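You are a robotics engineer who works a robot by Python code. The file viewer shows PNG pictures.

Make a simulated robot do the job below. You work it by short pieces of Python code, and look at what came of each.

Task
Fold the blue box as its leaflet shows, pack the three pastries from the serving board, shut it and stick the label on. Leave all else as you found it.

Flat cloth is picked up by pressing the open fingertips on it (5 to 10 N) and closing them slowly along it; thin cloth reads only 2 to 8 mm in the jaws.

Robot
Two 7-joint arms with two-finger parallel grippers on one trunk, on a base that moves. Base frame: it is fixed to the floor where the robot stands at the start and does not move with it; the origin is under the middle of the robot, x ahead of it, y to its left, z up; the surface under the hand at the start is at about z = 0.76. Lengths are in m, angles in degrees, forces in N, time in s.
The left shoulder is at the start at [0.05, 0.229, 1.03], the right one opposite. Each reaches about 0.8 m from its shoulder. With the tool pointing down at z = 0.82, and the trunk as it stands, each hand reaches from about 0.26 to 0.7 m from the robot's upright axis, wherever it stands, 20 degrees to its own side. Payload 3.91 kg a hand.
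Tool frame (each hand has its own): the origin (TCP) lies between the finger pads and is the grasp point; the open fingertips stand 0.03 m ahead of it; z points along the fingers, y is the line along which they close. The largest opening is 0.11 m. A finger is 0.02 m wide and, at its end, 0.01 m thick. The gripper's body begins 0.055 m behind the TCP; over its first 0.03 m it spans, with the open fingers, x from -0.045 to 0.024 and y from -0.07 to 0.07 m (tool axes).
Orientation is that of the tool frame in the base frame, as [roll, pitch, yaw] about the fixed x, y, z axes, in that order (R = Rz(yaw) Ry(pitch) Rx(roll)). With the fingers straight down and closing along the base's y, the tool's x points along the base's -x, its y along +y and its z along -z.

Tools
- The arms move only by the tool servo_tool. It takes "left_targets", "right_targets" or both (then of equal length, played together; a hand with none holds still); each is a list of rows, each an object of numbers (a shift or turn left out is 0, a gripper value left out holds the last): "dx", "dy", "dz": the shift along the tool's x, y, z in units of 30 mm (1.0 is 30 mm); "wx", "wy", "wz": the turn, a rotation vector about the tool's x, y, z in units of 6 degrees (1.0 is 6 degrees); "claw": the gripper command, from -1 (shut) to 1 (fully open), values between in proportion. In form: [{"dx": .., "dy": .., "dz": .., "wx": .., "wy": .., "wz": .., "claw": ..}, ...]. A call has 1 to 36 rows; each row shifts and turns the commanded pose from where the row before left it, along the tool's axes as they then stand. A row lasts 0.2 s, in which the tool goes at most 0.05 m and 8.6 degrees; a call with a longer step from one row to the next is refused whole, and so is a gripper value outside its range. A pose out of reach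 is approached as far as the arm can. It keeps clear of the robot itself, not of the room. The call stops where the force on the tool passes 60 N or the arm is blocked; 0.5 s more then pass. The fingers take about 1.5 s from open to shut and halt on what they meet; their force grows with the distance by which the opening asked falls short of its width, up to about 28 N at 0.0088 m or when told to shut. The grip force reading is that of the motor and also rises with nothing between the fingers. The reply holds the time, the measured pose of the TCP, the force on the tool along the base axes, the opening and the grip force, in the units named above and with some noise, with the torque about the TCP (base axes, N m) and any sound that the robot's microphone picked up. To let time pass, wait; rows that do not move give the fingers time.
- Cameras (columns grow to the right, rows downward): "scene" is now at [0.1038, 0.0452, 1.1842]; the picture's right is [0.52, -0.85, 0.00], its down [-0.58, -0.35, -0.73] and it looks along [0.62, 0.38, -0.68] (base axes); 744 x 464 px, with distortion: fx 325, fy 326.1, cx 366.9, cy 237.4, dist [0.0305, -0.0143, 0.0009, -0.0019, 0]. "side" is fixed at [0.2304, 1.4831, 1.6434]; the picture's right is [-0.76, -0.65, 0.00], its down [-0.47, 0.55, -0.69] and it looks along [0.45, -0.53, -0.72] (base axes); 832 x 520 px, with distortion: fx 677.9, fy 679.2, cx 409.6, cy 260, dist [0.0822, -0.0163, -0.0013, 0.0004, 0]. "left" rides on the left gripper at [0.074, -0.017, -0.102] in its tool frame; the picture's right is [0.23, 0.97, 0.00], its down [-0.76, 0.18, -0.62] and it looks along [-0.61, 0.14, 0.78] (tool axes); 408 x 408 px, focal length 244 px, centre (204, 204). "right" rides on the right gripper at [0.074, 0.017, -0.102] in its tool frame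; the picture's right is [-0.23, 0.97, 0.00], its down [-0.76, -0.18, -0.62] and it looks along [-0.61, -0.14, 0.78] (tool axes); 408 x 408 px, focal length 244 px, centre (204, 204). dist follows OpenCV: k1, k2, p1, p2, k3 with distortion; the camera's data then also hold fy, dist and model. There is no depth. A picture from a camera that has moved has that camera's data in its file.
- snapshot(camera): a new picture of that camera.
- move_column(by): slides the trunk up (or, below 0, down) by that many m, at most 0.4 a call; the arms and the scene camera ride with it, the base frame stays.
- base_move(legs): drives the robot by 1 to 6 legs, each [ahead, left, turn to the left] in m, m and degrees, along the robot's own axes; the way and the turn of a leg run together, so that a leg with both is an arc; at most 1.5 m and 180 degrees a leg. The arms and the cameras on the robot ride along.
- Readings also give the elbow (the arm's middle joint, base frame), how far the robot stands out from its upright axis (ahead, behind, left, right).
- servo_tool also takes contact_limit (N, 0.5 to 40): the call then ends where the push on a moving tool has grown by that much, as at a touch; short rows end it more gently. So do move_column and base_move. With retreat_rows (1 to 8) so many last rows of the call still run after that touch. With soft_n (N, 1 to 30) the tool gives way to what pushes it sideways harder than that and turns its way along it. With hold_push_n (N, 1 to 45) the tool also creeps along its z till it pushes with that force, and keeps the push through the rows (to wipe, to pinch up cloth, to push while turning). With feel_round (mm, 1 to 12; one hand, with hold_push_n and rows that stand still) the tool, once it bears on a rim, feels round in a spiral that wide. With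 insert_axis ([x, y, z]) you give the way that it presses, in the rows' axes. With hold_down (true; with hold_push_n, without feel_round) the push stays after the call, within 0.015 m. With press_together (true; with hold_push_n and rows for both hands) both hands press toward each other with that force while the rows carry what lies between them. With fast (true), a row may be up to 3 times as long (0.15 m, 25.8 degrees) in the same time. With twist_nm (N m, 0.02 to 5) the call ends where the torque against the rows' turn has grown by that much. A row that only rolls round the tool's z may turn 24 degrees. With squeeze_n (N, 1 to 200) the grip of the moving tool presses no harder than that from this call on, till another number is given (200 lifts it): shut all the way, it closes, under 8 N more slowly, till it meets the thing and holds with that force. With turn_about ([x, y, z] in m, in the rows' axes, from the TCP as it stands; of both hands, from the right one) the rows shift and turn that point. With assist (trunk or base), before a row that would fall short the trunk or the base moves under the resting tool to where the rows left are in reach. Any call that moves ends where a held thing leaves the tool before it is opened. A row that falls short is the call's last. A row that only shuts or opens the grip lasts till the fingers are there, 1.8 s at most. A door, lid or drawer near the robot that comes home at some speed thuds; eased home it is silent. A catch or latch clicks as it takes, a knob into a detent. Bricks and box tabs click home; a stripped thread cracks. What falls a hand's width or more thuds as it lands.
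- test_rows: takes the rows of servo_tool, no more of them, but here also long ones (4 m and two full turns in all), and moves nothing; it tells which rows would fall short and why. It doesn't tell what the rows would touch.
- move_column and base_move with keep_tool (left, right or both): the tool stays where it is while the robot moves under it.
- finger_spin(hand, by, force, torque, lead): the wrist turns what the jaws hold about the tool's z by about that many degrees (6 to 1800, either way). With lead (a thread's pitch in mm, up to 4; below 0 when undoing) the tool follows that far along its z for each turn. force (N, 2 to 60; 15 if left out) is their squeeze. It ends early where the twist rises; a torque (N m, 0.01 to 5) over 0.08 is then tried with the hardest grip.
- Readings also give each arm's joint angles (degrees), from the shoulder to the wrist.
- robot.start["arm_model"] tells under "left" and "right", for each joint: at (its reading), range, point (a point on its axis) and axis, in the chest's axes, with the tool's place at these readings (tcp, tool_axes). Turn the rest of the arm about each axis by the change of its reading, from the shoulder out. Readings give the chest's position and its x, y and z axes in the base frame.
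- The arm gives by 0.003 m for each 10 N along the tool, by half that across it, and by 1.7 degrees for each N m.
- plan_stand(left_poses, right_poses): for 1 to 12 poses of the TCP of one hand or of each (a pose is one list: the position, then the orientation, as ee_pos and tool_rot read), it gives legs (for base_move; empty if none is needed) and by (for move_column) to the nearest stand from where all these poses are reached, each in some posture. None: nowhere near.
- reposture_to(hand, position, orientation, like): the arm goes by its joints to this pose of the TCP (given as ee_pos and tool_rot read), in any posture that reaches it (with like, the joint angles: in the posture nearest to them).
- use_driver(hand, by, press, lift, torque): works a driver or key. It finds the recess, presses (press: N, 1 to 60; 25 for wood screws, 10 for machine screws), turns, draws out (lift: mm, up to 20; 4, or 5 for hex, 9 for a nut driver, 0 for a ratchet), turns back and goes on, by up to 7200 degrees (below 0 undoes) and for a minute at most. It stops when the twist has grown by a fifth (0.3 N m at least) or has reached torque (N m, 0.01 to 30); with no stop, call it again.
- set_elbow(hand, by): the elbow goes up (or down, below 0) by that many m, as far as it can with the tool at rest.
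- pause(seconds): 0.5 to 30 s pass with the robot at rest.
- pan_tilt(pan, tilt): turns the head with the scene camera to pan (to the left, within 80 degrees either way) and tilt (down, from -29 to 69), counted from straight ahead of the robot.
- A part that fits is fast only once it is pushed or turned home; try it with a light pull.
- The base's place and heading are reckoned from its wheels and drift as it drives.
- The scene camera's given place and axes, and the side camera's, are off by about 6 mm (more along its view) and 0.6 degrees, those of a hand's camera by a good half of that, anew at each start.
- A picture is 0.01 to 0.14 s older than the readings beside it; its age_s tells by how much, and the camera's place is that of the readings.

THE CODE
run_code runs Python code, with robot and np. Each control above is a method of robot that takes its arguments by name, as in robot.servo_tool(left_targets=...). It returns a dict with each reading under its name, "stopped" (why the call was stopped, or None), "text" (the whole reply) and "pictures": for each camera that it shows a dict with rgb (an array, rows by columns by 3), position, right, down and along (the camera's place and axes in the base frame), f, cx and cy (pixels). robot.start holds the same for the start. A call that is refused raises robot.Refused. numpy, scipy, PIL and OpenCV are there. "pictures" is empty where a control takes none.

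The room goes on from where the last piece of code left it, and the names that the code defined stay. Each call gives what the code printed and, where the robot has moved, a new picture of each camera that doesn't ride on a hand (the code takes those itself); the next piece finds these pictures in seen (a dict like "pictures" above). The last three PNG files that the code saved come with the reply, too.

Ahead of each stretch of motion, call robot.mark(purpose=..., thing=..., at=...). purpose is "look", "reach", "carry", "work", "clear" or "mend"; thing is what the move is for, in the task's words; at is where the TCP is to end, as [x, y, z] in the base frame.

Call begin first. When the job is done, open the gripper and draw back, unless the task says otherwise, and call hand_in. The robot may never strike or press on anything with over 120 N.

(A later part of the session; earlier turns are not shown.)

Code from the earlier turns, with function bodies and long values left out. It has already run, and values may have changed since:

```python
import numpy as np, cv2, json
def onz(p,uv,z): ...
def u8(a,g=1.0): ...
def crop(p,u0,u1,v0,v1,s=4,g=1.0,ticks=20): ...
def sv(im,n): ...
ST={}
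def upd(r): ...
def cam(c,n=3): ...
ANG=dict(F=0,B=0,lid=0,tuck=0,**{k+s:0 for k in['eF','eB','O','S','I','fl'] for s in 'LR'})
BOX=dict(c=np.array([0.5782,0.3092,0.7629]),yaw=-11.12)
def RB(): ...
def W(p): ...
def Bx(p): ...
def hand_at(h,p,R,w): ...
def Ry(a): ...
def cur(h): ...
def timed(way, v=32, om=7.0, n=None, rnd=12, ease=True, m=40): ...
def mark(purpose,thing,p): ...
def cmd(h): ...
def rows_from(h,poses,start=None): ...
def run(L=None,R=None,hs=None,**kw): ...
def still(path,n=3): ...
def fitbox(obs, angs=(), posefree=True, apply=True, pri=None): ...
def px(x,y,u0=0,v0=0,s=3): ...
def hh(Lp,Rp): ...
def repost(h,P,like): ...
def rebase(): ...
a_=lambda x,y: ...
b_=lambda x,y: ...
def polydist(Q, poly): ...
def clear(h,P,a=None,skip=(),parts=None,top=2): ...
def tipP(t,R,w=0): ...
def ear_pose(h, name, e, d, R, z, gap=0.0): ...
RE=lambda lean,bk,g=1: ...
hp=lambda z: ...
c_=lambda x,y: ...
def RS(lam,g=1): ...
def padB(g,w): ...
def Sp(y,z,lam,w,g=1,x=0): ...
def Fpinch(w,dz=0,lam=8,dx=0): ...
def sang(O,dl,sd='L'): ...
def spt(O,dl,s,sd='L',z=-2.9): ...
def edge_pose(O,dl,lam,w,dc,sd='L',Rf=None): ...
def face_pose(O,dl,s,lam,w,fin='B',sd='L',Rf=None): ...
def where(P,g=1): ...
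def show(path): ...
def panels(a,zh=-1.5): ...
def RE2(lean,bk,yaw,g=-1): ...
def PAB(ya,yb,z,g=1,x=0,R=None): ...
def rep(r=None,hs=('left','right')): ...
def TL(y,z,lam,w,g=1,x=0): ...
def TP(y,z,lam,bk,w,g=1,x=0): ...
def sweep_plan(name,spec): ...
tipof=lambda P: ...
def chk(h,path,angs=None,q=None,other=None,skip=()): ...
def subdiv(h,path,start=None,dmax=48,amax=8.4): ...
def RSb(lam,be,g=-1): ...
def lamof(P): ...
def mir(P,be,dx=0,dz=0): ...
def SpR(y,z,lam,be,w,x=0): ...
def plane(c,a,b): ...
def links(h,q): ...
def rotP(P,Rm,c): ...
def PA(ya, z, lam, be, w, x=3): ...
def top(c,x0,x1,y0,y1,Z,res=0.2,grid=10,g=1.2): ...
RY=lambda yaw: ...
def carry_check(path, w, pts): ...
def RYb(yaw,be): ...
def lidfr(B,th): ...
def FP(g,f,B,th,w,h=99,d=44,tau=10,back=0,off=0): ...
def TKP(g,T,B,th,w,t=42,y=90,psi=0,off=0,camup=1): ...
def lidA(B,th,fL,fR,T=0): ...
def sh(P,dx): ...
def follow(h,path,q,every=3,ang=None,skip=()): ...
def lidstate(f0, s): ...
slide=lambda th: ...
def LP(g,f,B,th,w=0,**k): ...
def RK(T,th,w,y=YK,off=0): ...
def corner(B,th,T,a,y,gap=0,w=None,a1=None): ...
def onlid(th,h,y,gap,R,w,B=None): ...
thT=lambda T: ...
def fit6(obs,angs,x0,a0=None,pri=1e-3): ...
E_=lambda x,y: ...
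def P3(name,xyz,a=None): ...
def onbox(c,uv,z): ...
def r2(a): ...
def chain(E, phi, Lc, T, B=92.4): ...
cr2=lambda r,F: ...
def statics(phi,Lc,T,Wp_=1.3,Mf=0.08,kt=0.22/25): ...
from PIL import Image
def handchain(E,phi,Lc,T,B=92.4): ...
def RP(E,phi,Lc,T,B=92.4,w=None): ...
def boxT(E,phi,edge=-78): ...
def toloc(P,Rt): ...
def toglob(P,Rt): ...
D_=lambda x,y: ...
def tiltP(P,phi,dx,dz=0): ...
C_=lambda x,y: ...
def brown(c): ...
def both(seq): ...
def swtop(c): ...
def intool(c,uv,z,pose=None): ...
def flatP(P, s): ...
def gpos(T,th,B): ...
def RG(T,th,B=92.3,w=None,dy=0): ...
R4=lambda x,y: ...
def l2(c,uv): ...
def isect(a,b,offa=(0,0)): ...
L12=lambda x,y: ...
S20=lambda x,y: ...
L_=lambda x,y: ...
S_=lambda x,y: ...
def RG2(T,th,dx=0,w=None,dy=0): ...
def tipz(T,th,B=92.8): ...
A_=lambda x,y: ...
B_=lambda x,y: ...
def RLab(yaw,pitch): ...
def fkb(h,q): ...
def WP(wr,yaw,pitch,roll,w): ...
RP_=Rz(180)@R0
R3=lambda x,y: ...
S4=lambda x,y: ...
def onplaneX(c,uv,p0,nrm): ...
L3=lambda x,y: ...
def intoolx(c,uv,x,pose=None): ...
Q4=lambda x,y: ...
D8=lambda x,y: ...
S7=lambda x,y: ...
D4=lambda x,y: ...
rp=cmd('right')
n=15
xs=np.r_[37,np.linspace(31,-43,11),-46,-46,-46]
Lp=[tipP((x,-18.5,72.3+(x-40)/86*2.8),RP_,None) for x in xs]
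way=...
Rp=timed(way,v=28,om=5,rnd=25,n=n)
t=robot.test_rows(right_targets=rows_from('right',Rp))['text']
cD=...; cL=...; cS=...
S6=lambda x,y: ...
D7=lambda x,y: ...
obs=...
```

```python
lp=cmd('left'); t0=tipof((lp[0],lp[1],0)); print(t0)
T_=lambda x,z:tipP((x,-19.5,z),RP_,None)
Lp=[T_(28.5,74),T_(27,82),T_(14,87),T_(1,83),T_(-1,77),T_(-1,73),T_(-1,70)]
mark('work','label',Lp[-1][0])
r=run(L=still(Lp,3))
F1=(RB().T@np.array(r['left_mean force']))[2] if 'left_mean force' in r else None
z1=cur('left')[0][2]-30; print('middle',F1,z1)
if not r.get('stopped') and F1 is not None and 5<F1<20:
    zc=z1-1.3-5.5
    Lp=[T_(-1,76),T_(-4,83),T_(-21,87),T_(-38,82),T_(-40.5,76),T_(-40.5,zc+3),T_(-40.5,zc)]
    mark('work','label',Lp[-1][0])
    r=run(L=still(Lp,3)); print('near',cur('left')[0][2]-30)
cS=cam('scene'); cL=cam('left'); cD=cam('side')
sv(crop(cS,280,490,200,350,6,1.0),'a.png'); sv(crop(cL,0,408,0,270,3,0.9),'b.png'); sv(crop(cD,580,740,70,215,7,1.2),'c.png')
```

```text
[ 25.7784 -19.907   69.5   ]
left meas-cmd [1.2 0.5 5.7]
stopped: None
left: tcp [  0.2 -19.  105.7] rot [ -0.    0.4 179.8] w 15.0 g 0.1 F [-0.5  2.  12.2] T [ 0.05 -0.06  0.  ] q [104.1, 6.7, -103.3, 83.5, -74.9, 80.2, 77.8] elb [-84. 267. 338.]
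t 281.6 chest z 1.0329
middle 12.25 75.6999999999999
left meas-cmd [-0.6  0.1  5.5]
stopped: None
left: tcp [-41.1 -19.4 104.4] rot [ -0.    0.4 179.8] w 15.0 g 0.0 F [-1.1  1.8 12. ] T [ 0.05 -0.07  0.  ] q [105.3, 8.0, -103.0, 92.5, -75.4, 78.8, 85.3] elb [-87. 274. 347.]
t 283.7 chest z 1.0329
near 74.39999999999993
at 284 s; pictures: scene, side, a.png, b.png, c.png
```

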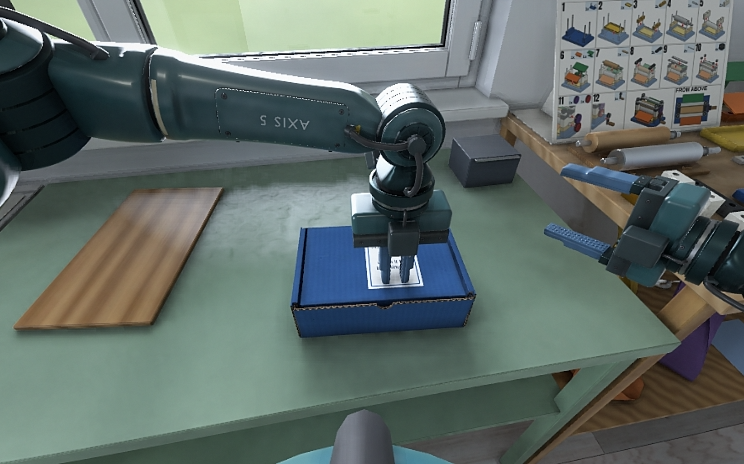

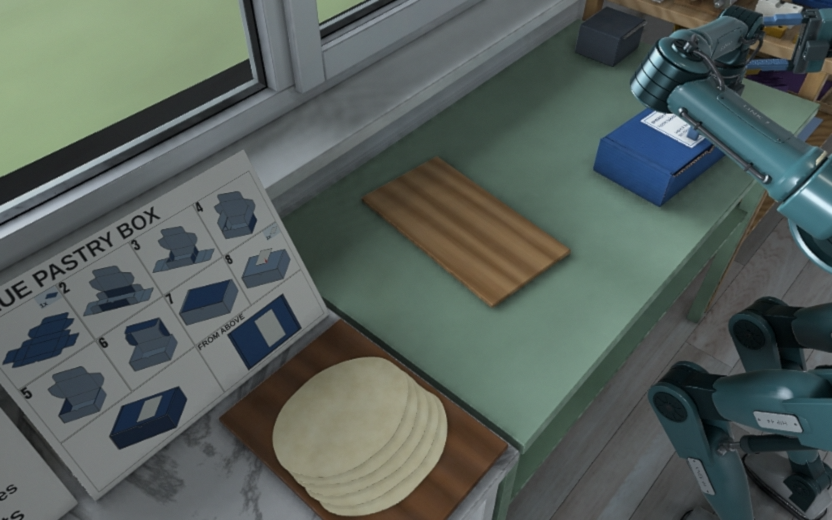

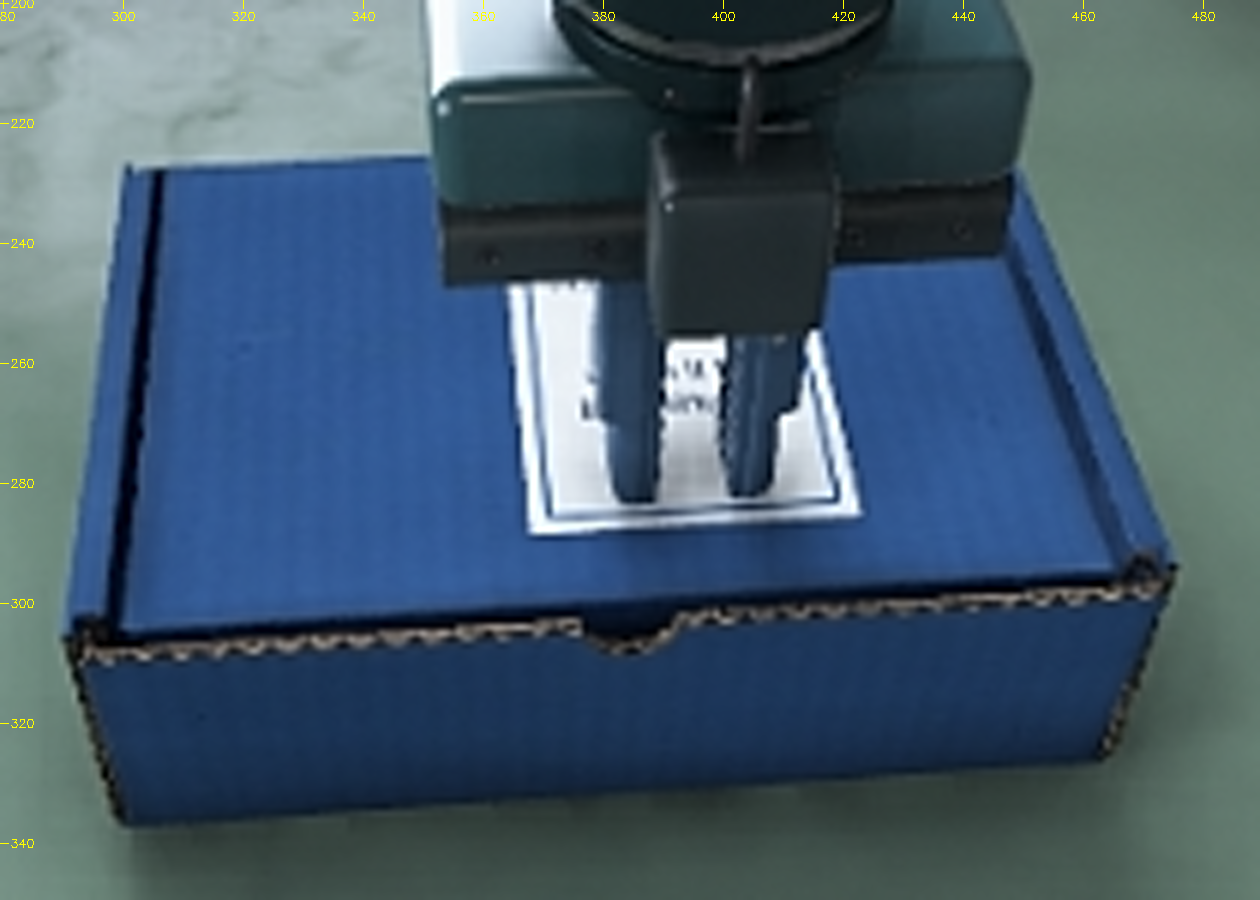

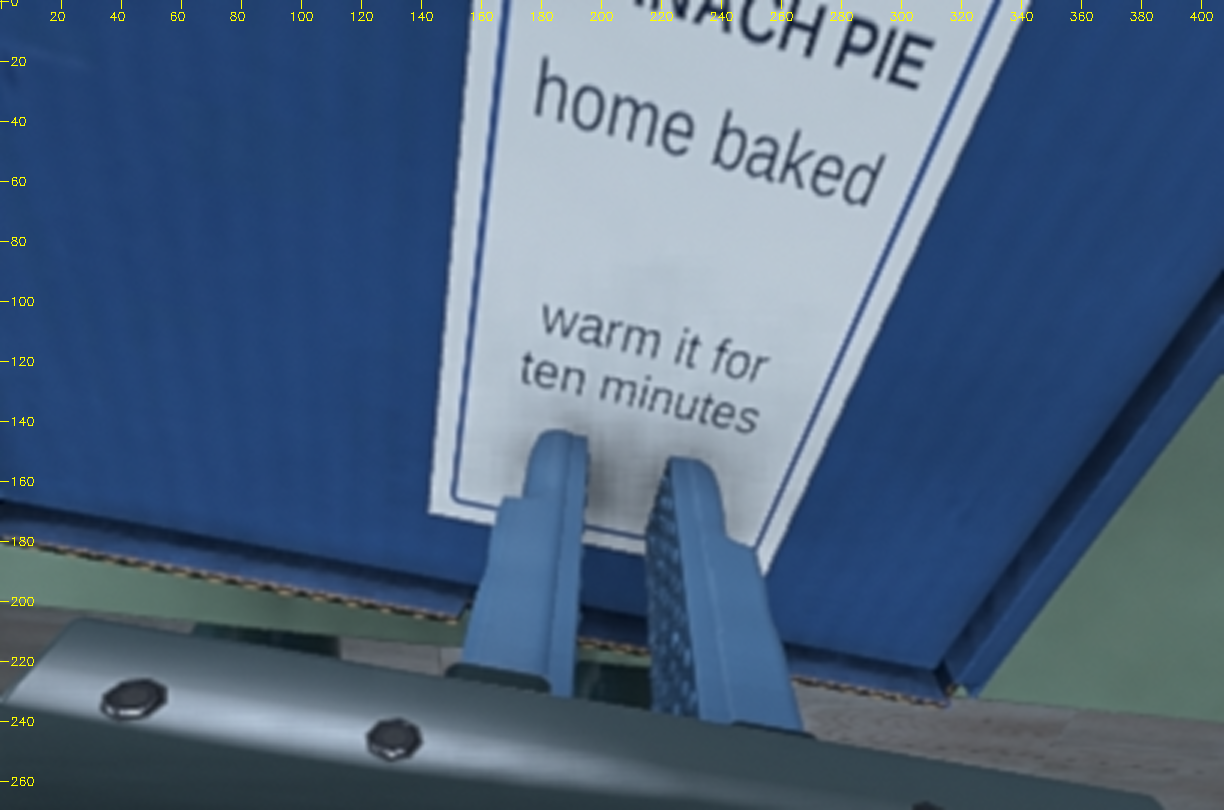

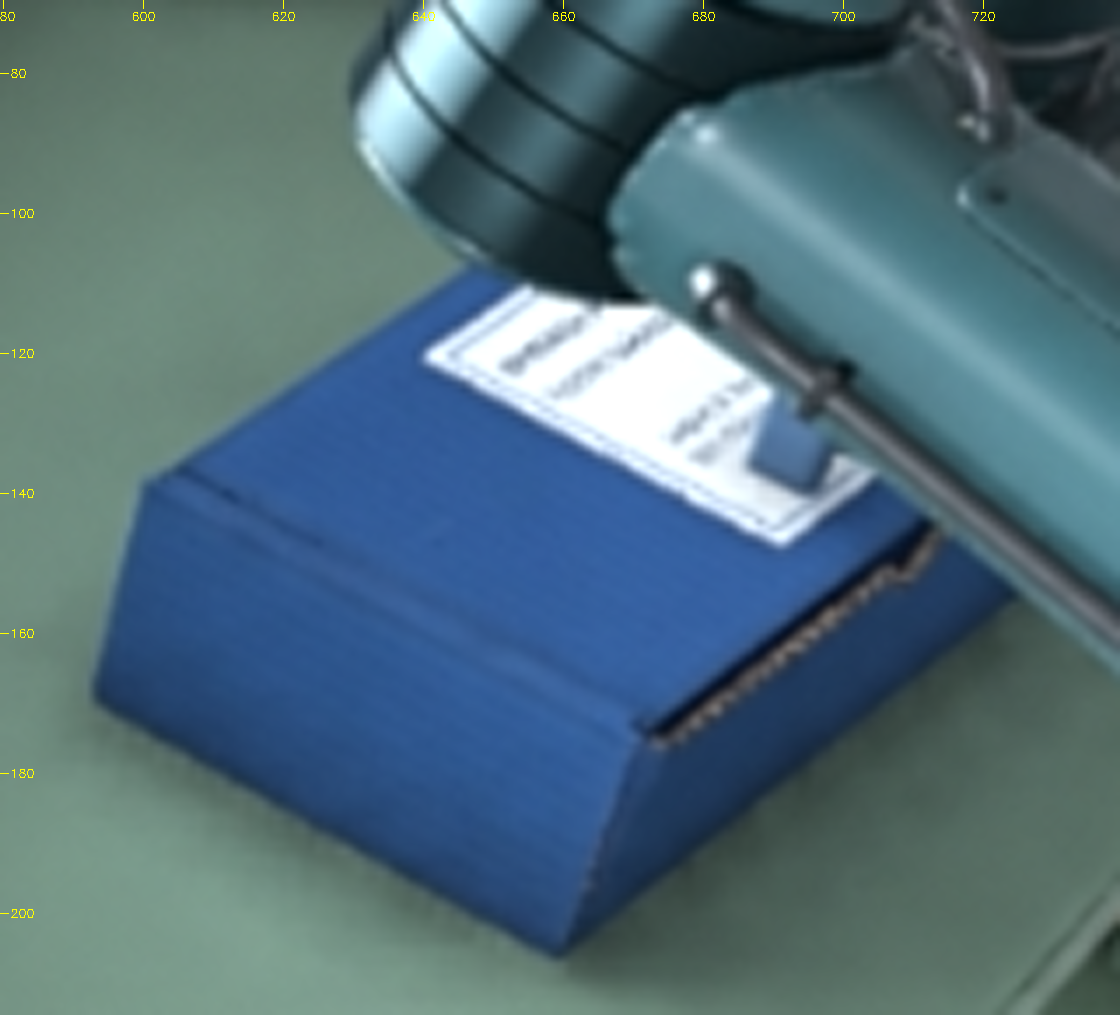

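```python
lp=cmd('left')
way=[(lp[0],lp[1],15),tipP((-40,-19,105),RP_,15),tipP((-30,60,170),Ry(-8)@RP_,50),tipP((-20,200,195),Ry(-15)@RP_,80)]
Lp=timed(way,v=32,om=6,rnd=20)
for i in(0,1): Lp[i]=(Lp[i][0],Lp[i][1],None)
follow('left',Lp,ST['left_joint angles'],3)
t=robot.test_rows(left_targets=rows_from('left',Lp))['text']; print(t[:200])
if 'every row' in t:
    mark('clear','blue box',Lp[-1][0])
    r=run(L=Lp,hs=('left','right'))
    cS=cam('scene',5); cD=cam('side',5); cL=cam('left'); cR=cam('right')
    sv(crop(cS,280,490,200,350,6,1.2),'a.png'); sv(crop(cD,580,740,70,215,7,1.5),'b.png'); sv(np.hstack([crop(cL,0,408,0,408,2,1.3),crop(cR,0,408,0,408,2,1.3)]),'c.png')
```

```text
left 0 [-40. -19.  82.] [ 106.    8. -102.   92.  -74.   80.   85.] 0.0 [-86. 274. 351.]
  left 3 [-34.  28. 143.] [ 113.   17. -100.  100.  -73.   84.   84.] 0.0 [-102.  323.  386.]
  left 6 [-27. 105. 178.] [118.  31. -99. 110. -75.  86.  81.] 0.0 [-133.  398.  399.]
  left 9 [-21. 187. 193.] [ 122.   47. -100.  118.  -79.   88.   74.] 0.0 [-177.  469.  386.]
  left 10 [-20. 200. 195.] [ 122.   49. -100.  119.  -79.   88.   72.] 0.0 [-185.  479.  383.]
every row is in reach
left meas-cmd [0.9 2.8 0.1]
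stopped: None
left: tcp [-26.9 202.8 224.1] rot [  0.1  14.9 179.7] w 79.8 g 0.1 F [-0.2  0.2  0. ] T [0.01 0.02 0.02] q [123.5, 49.7, -100.7, 118.7, -78.1, 88.2, 71.3] elb [-189.  483.  383.]
right: tcp [ -20.3 -255.8  168.4] rot [-82.8   0.  125.8] w 80.3 g 0.0 F [ 0.2 -0.7 -0.1] T [ 0.01 -0.01  0.01] q [22.9, 94.1, -41.1, 126.1, -124.6, -10.7, 115.8] elb [-428. -496.  280.]
t 286.3 chest z 1.0299
at 286 s; pictures: scene, side, a.png, b.png, c.png
```

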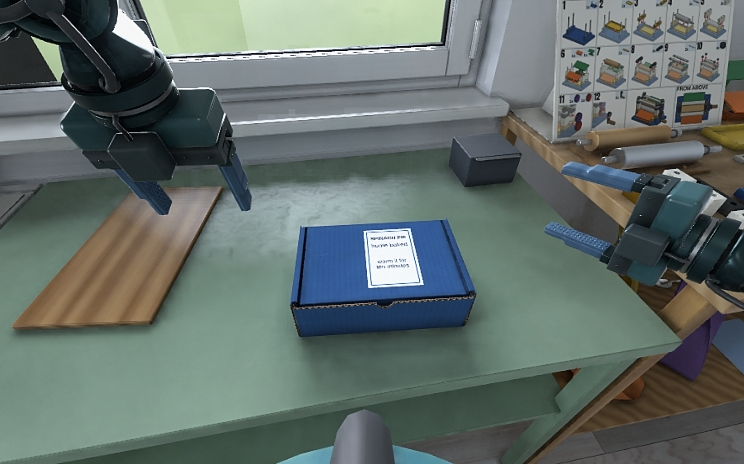

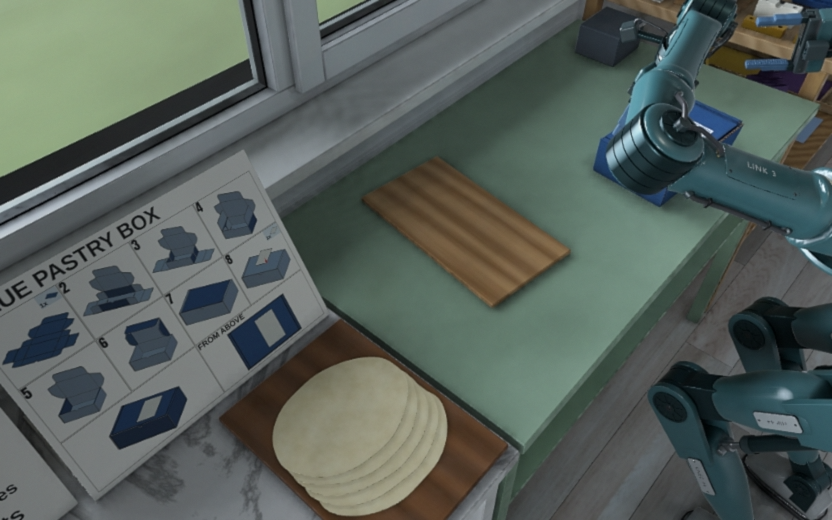

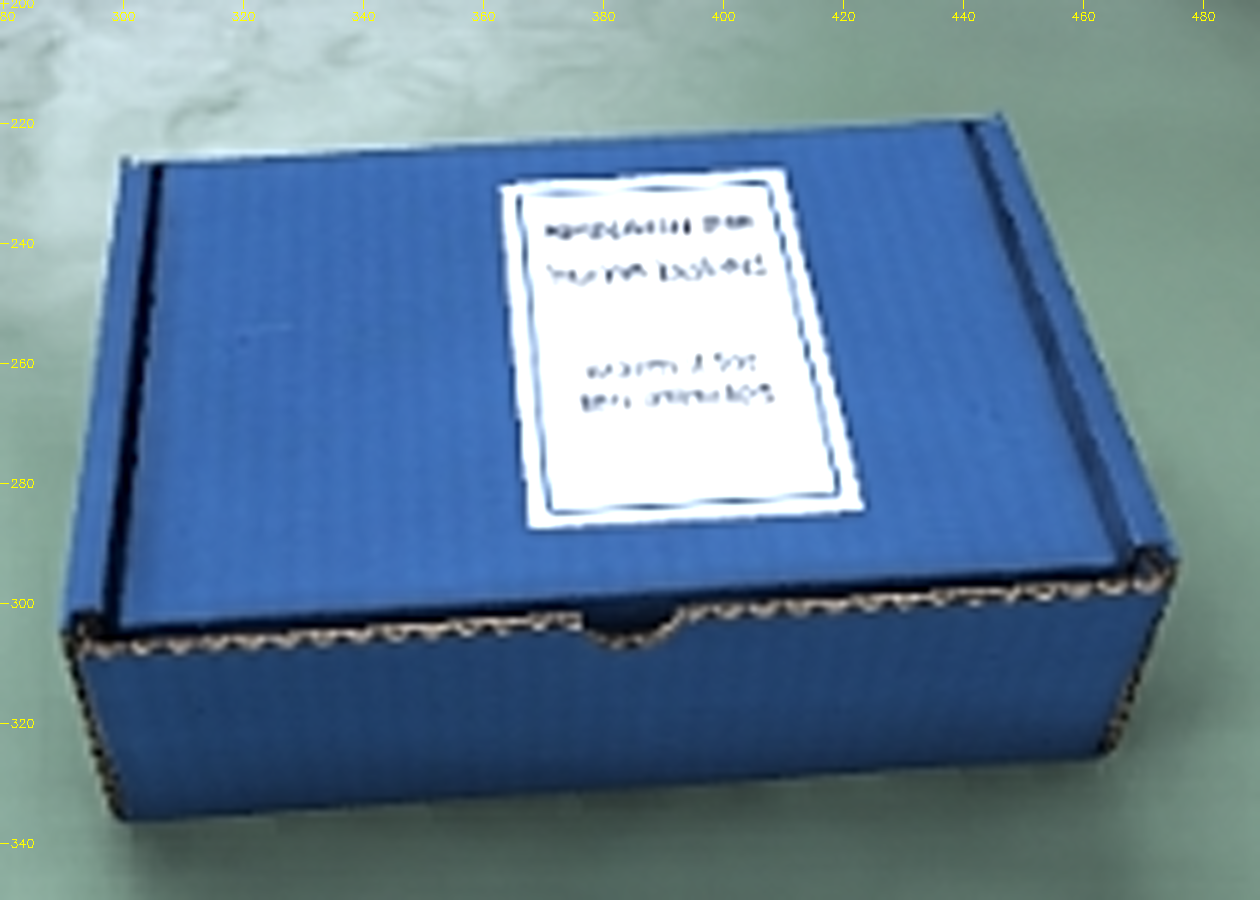

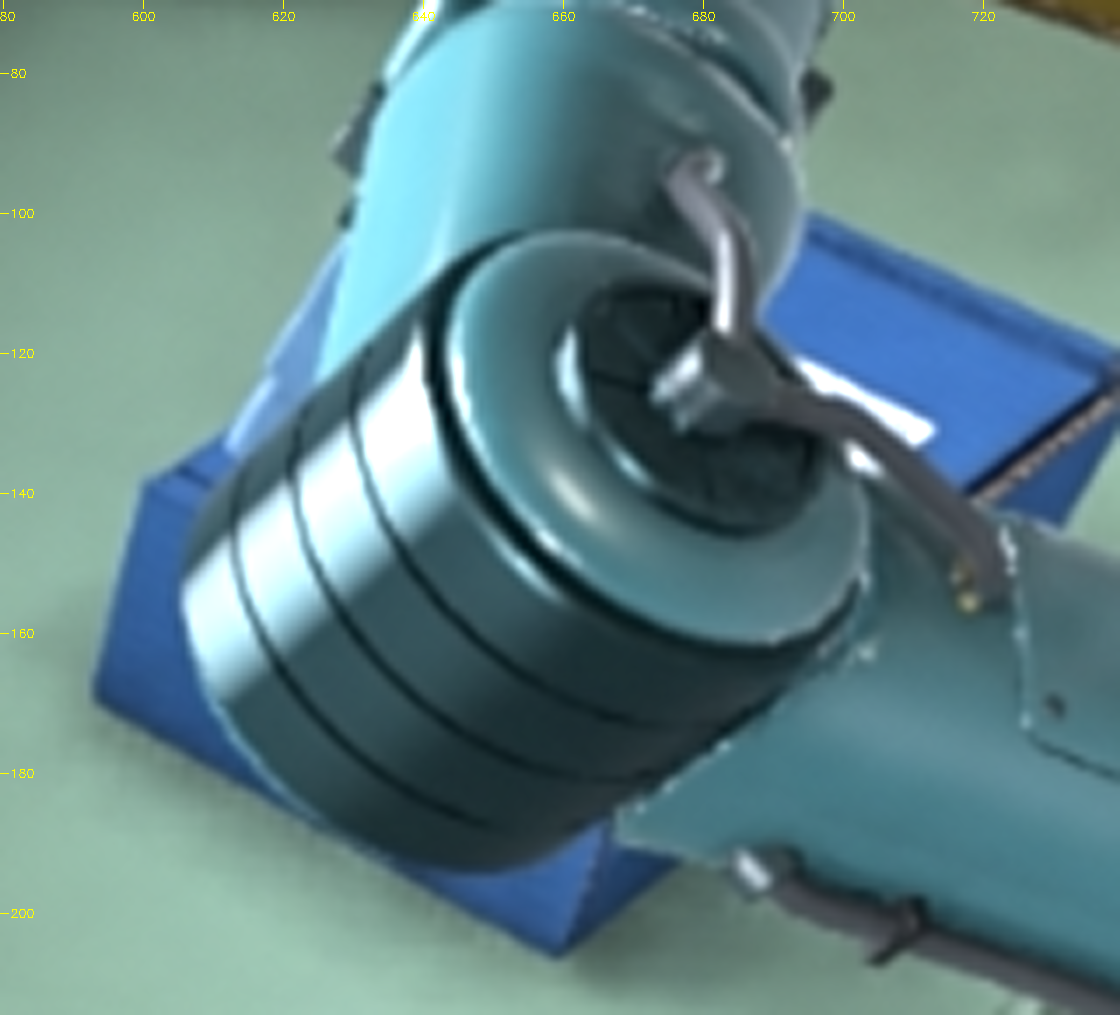

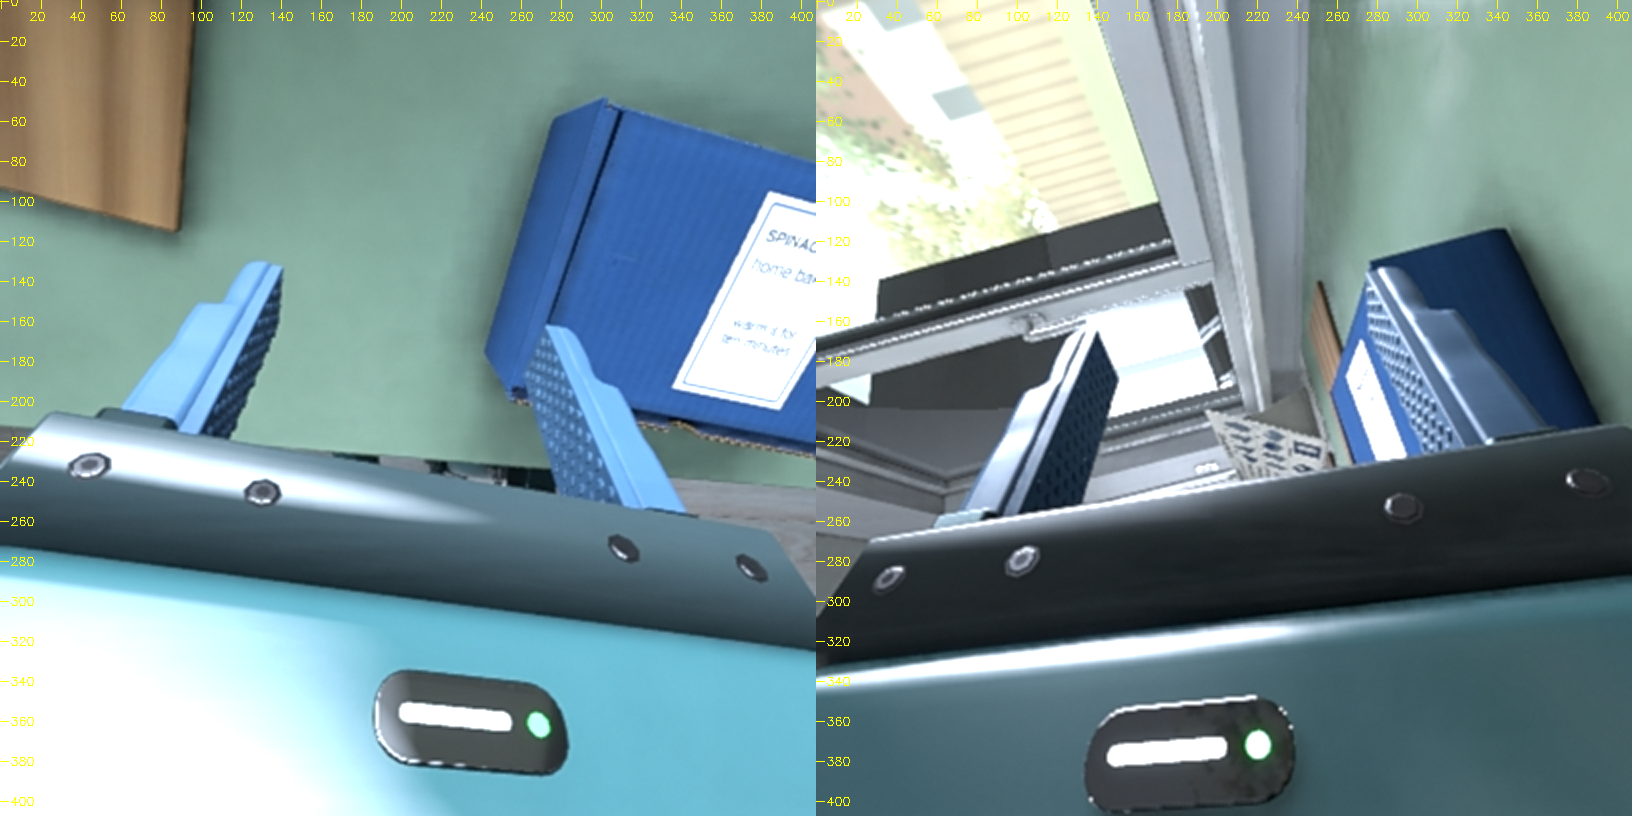

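```python
a=np.asarray(cS['rgb'],np.float32)
r=upd(robot.pause(seconds=5))
cS2=cam('scene',5); b=np.asarray(cS2['rgb'],np.float32)
print('shift of box region',cv2.phaseCorrelate(a[215:320,290:480].mean(2).astype(np.float64),b[215:320,290:480].mean(2).astype(np.float64)), np.abs(a-b)[215:340,285:480].mean())
s0=np.asarray(robot.start['pictures']['side']['rgb']); s1=np.asarray(cam('side',3)['rgb'])
Image.fromarray(np.vstack([u8(s0.astype(np.float32),1.3),u8(s1.astype(np.float32),1.3)])).save('a.png')
sv(top(cS2,-110,110,-150,150,75.5,0.25,10,1.0),'b.png')
```

```text
shift of box region ((-0.05556836901071449, -0.023304380414700177), 0.9961476744630118) 1.2608247
at 291 s; pictures: scene, side, a.png, b.png
```

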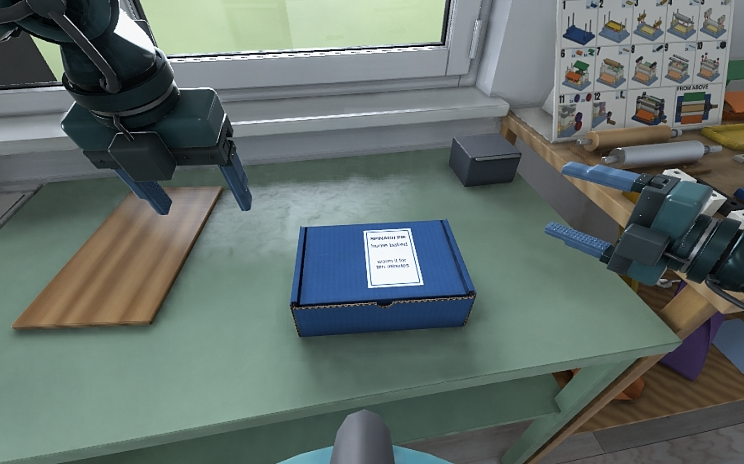

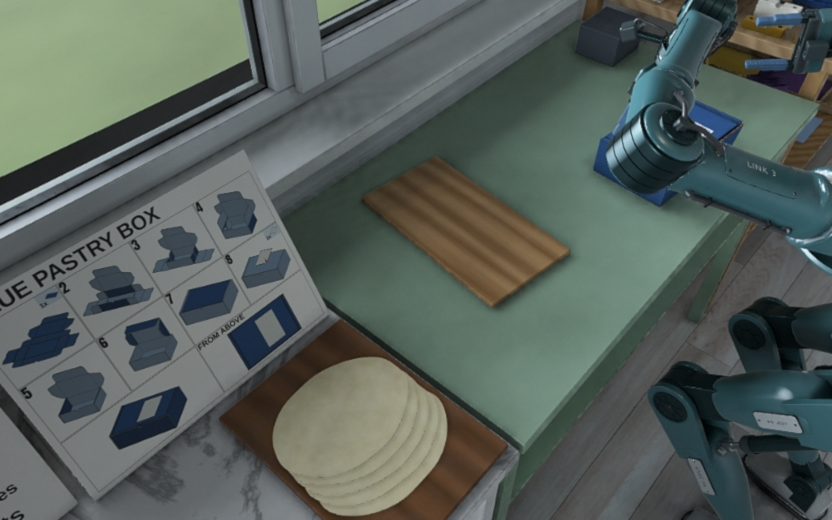

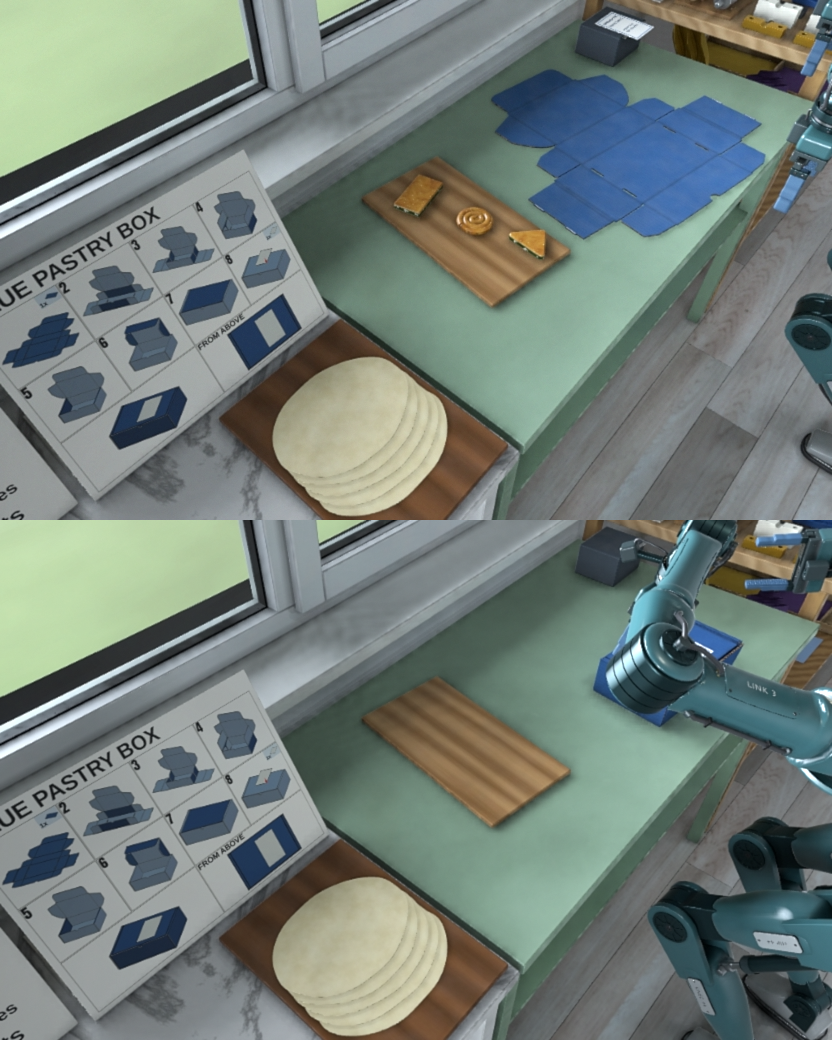

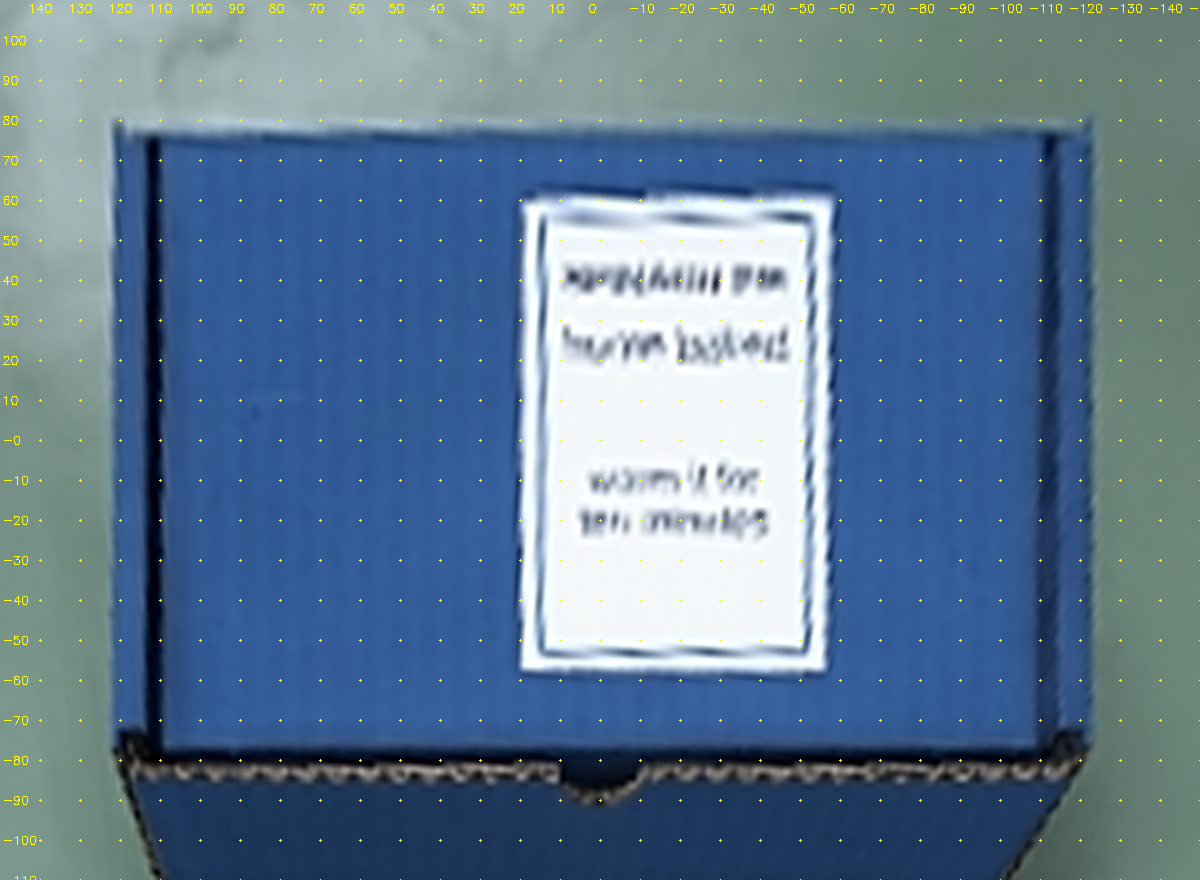

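Request:
hand_in()

```text
Handed in.
```

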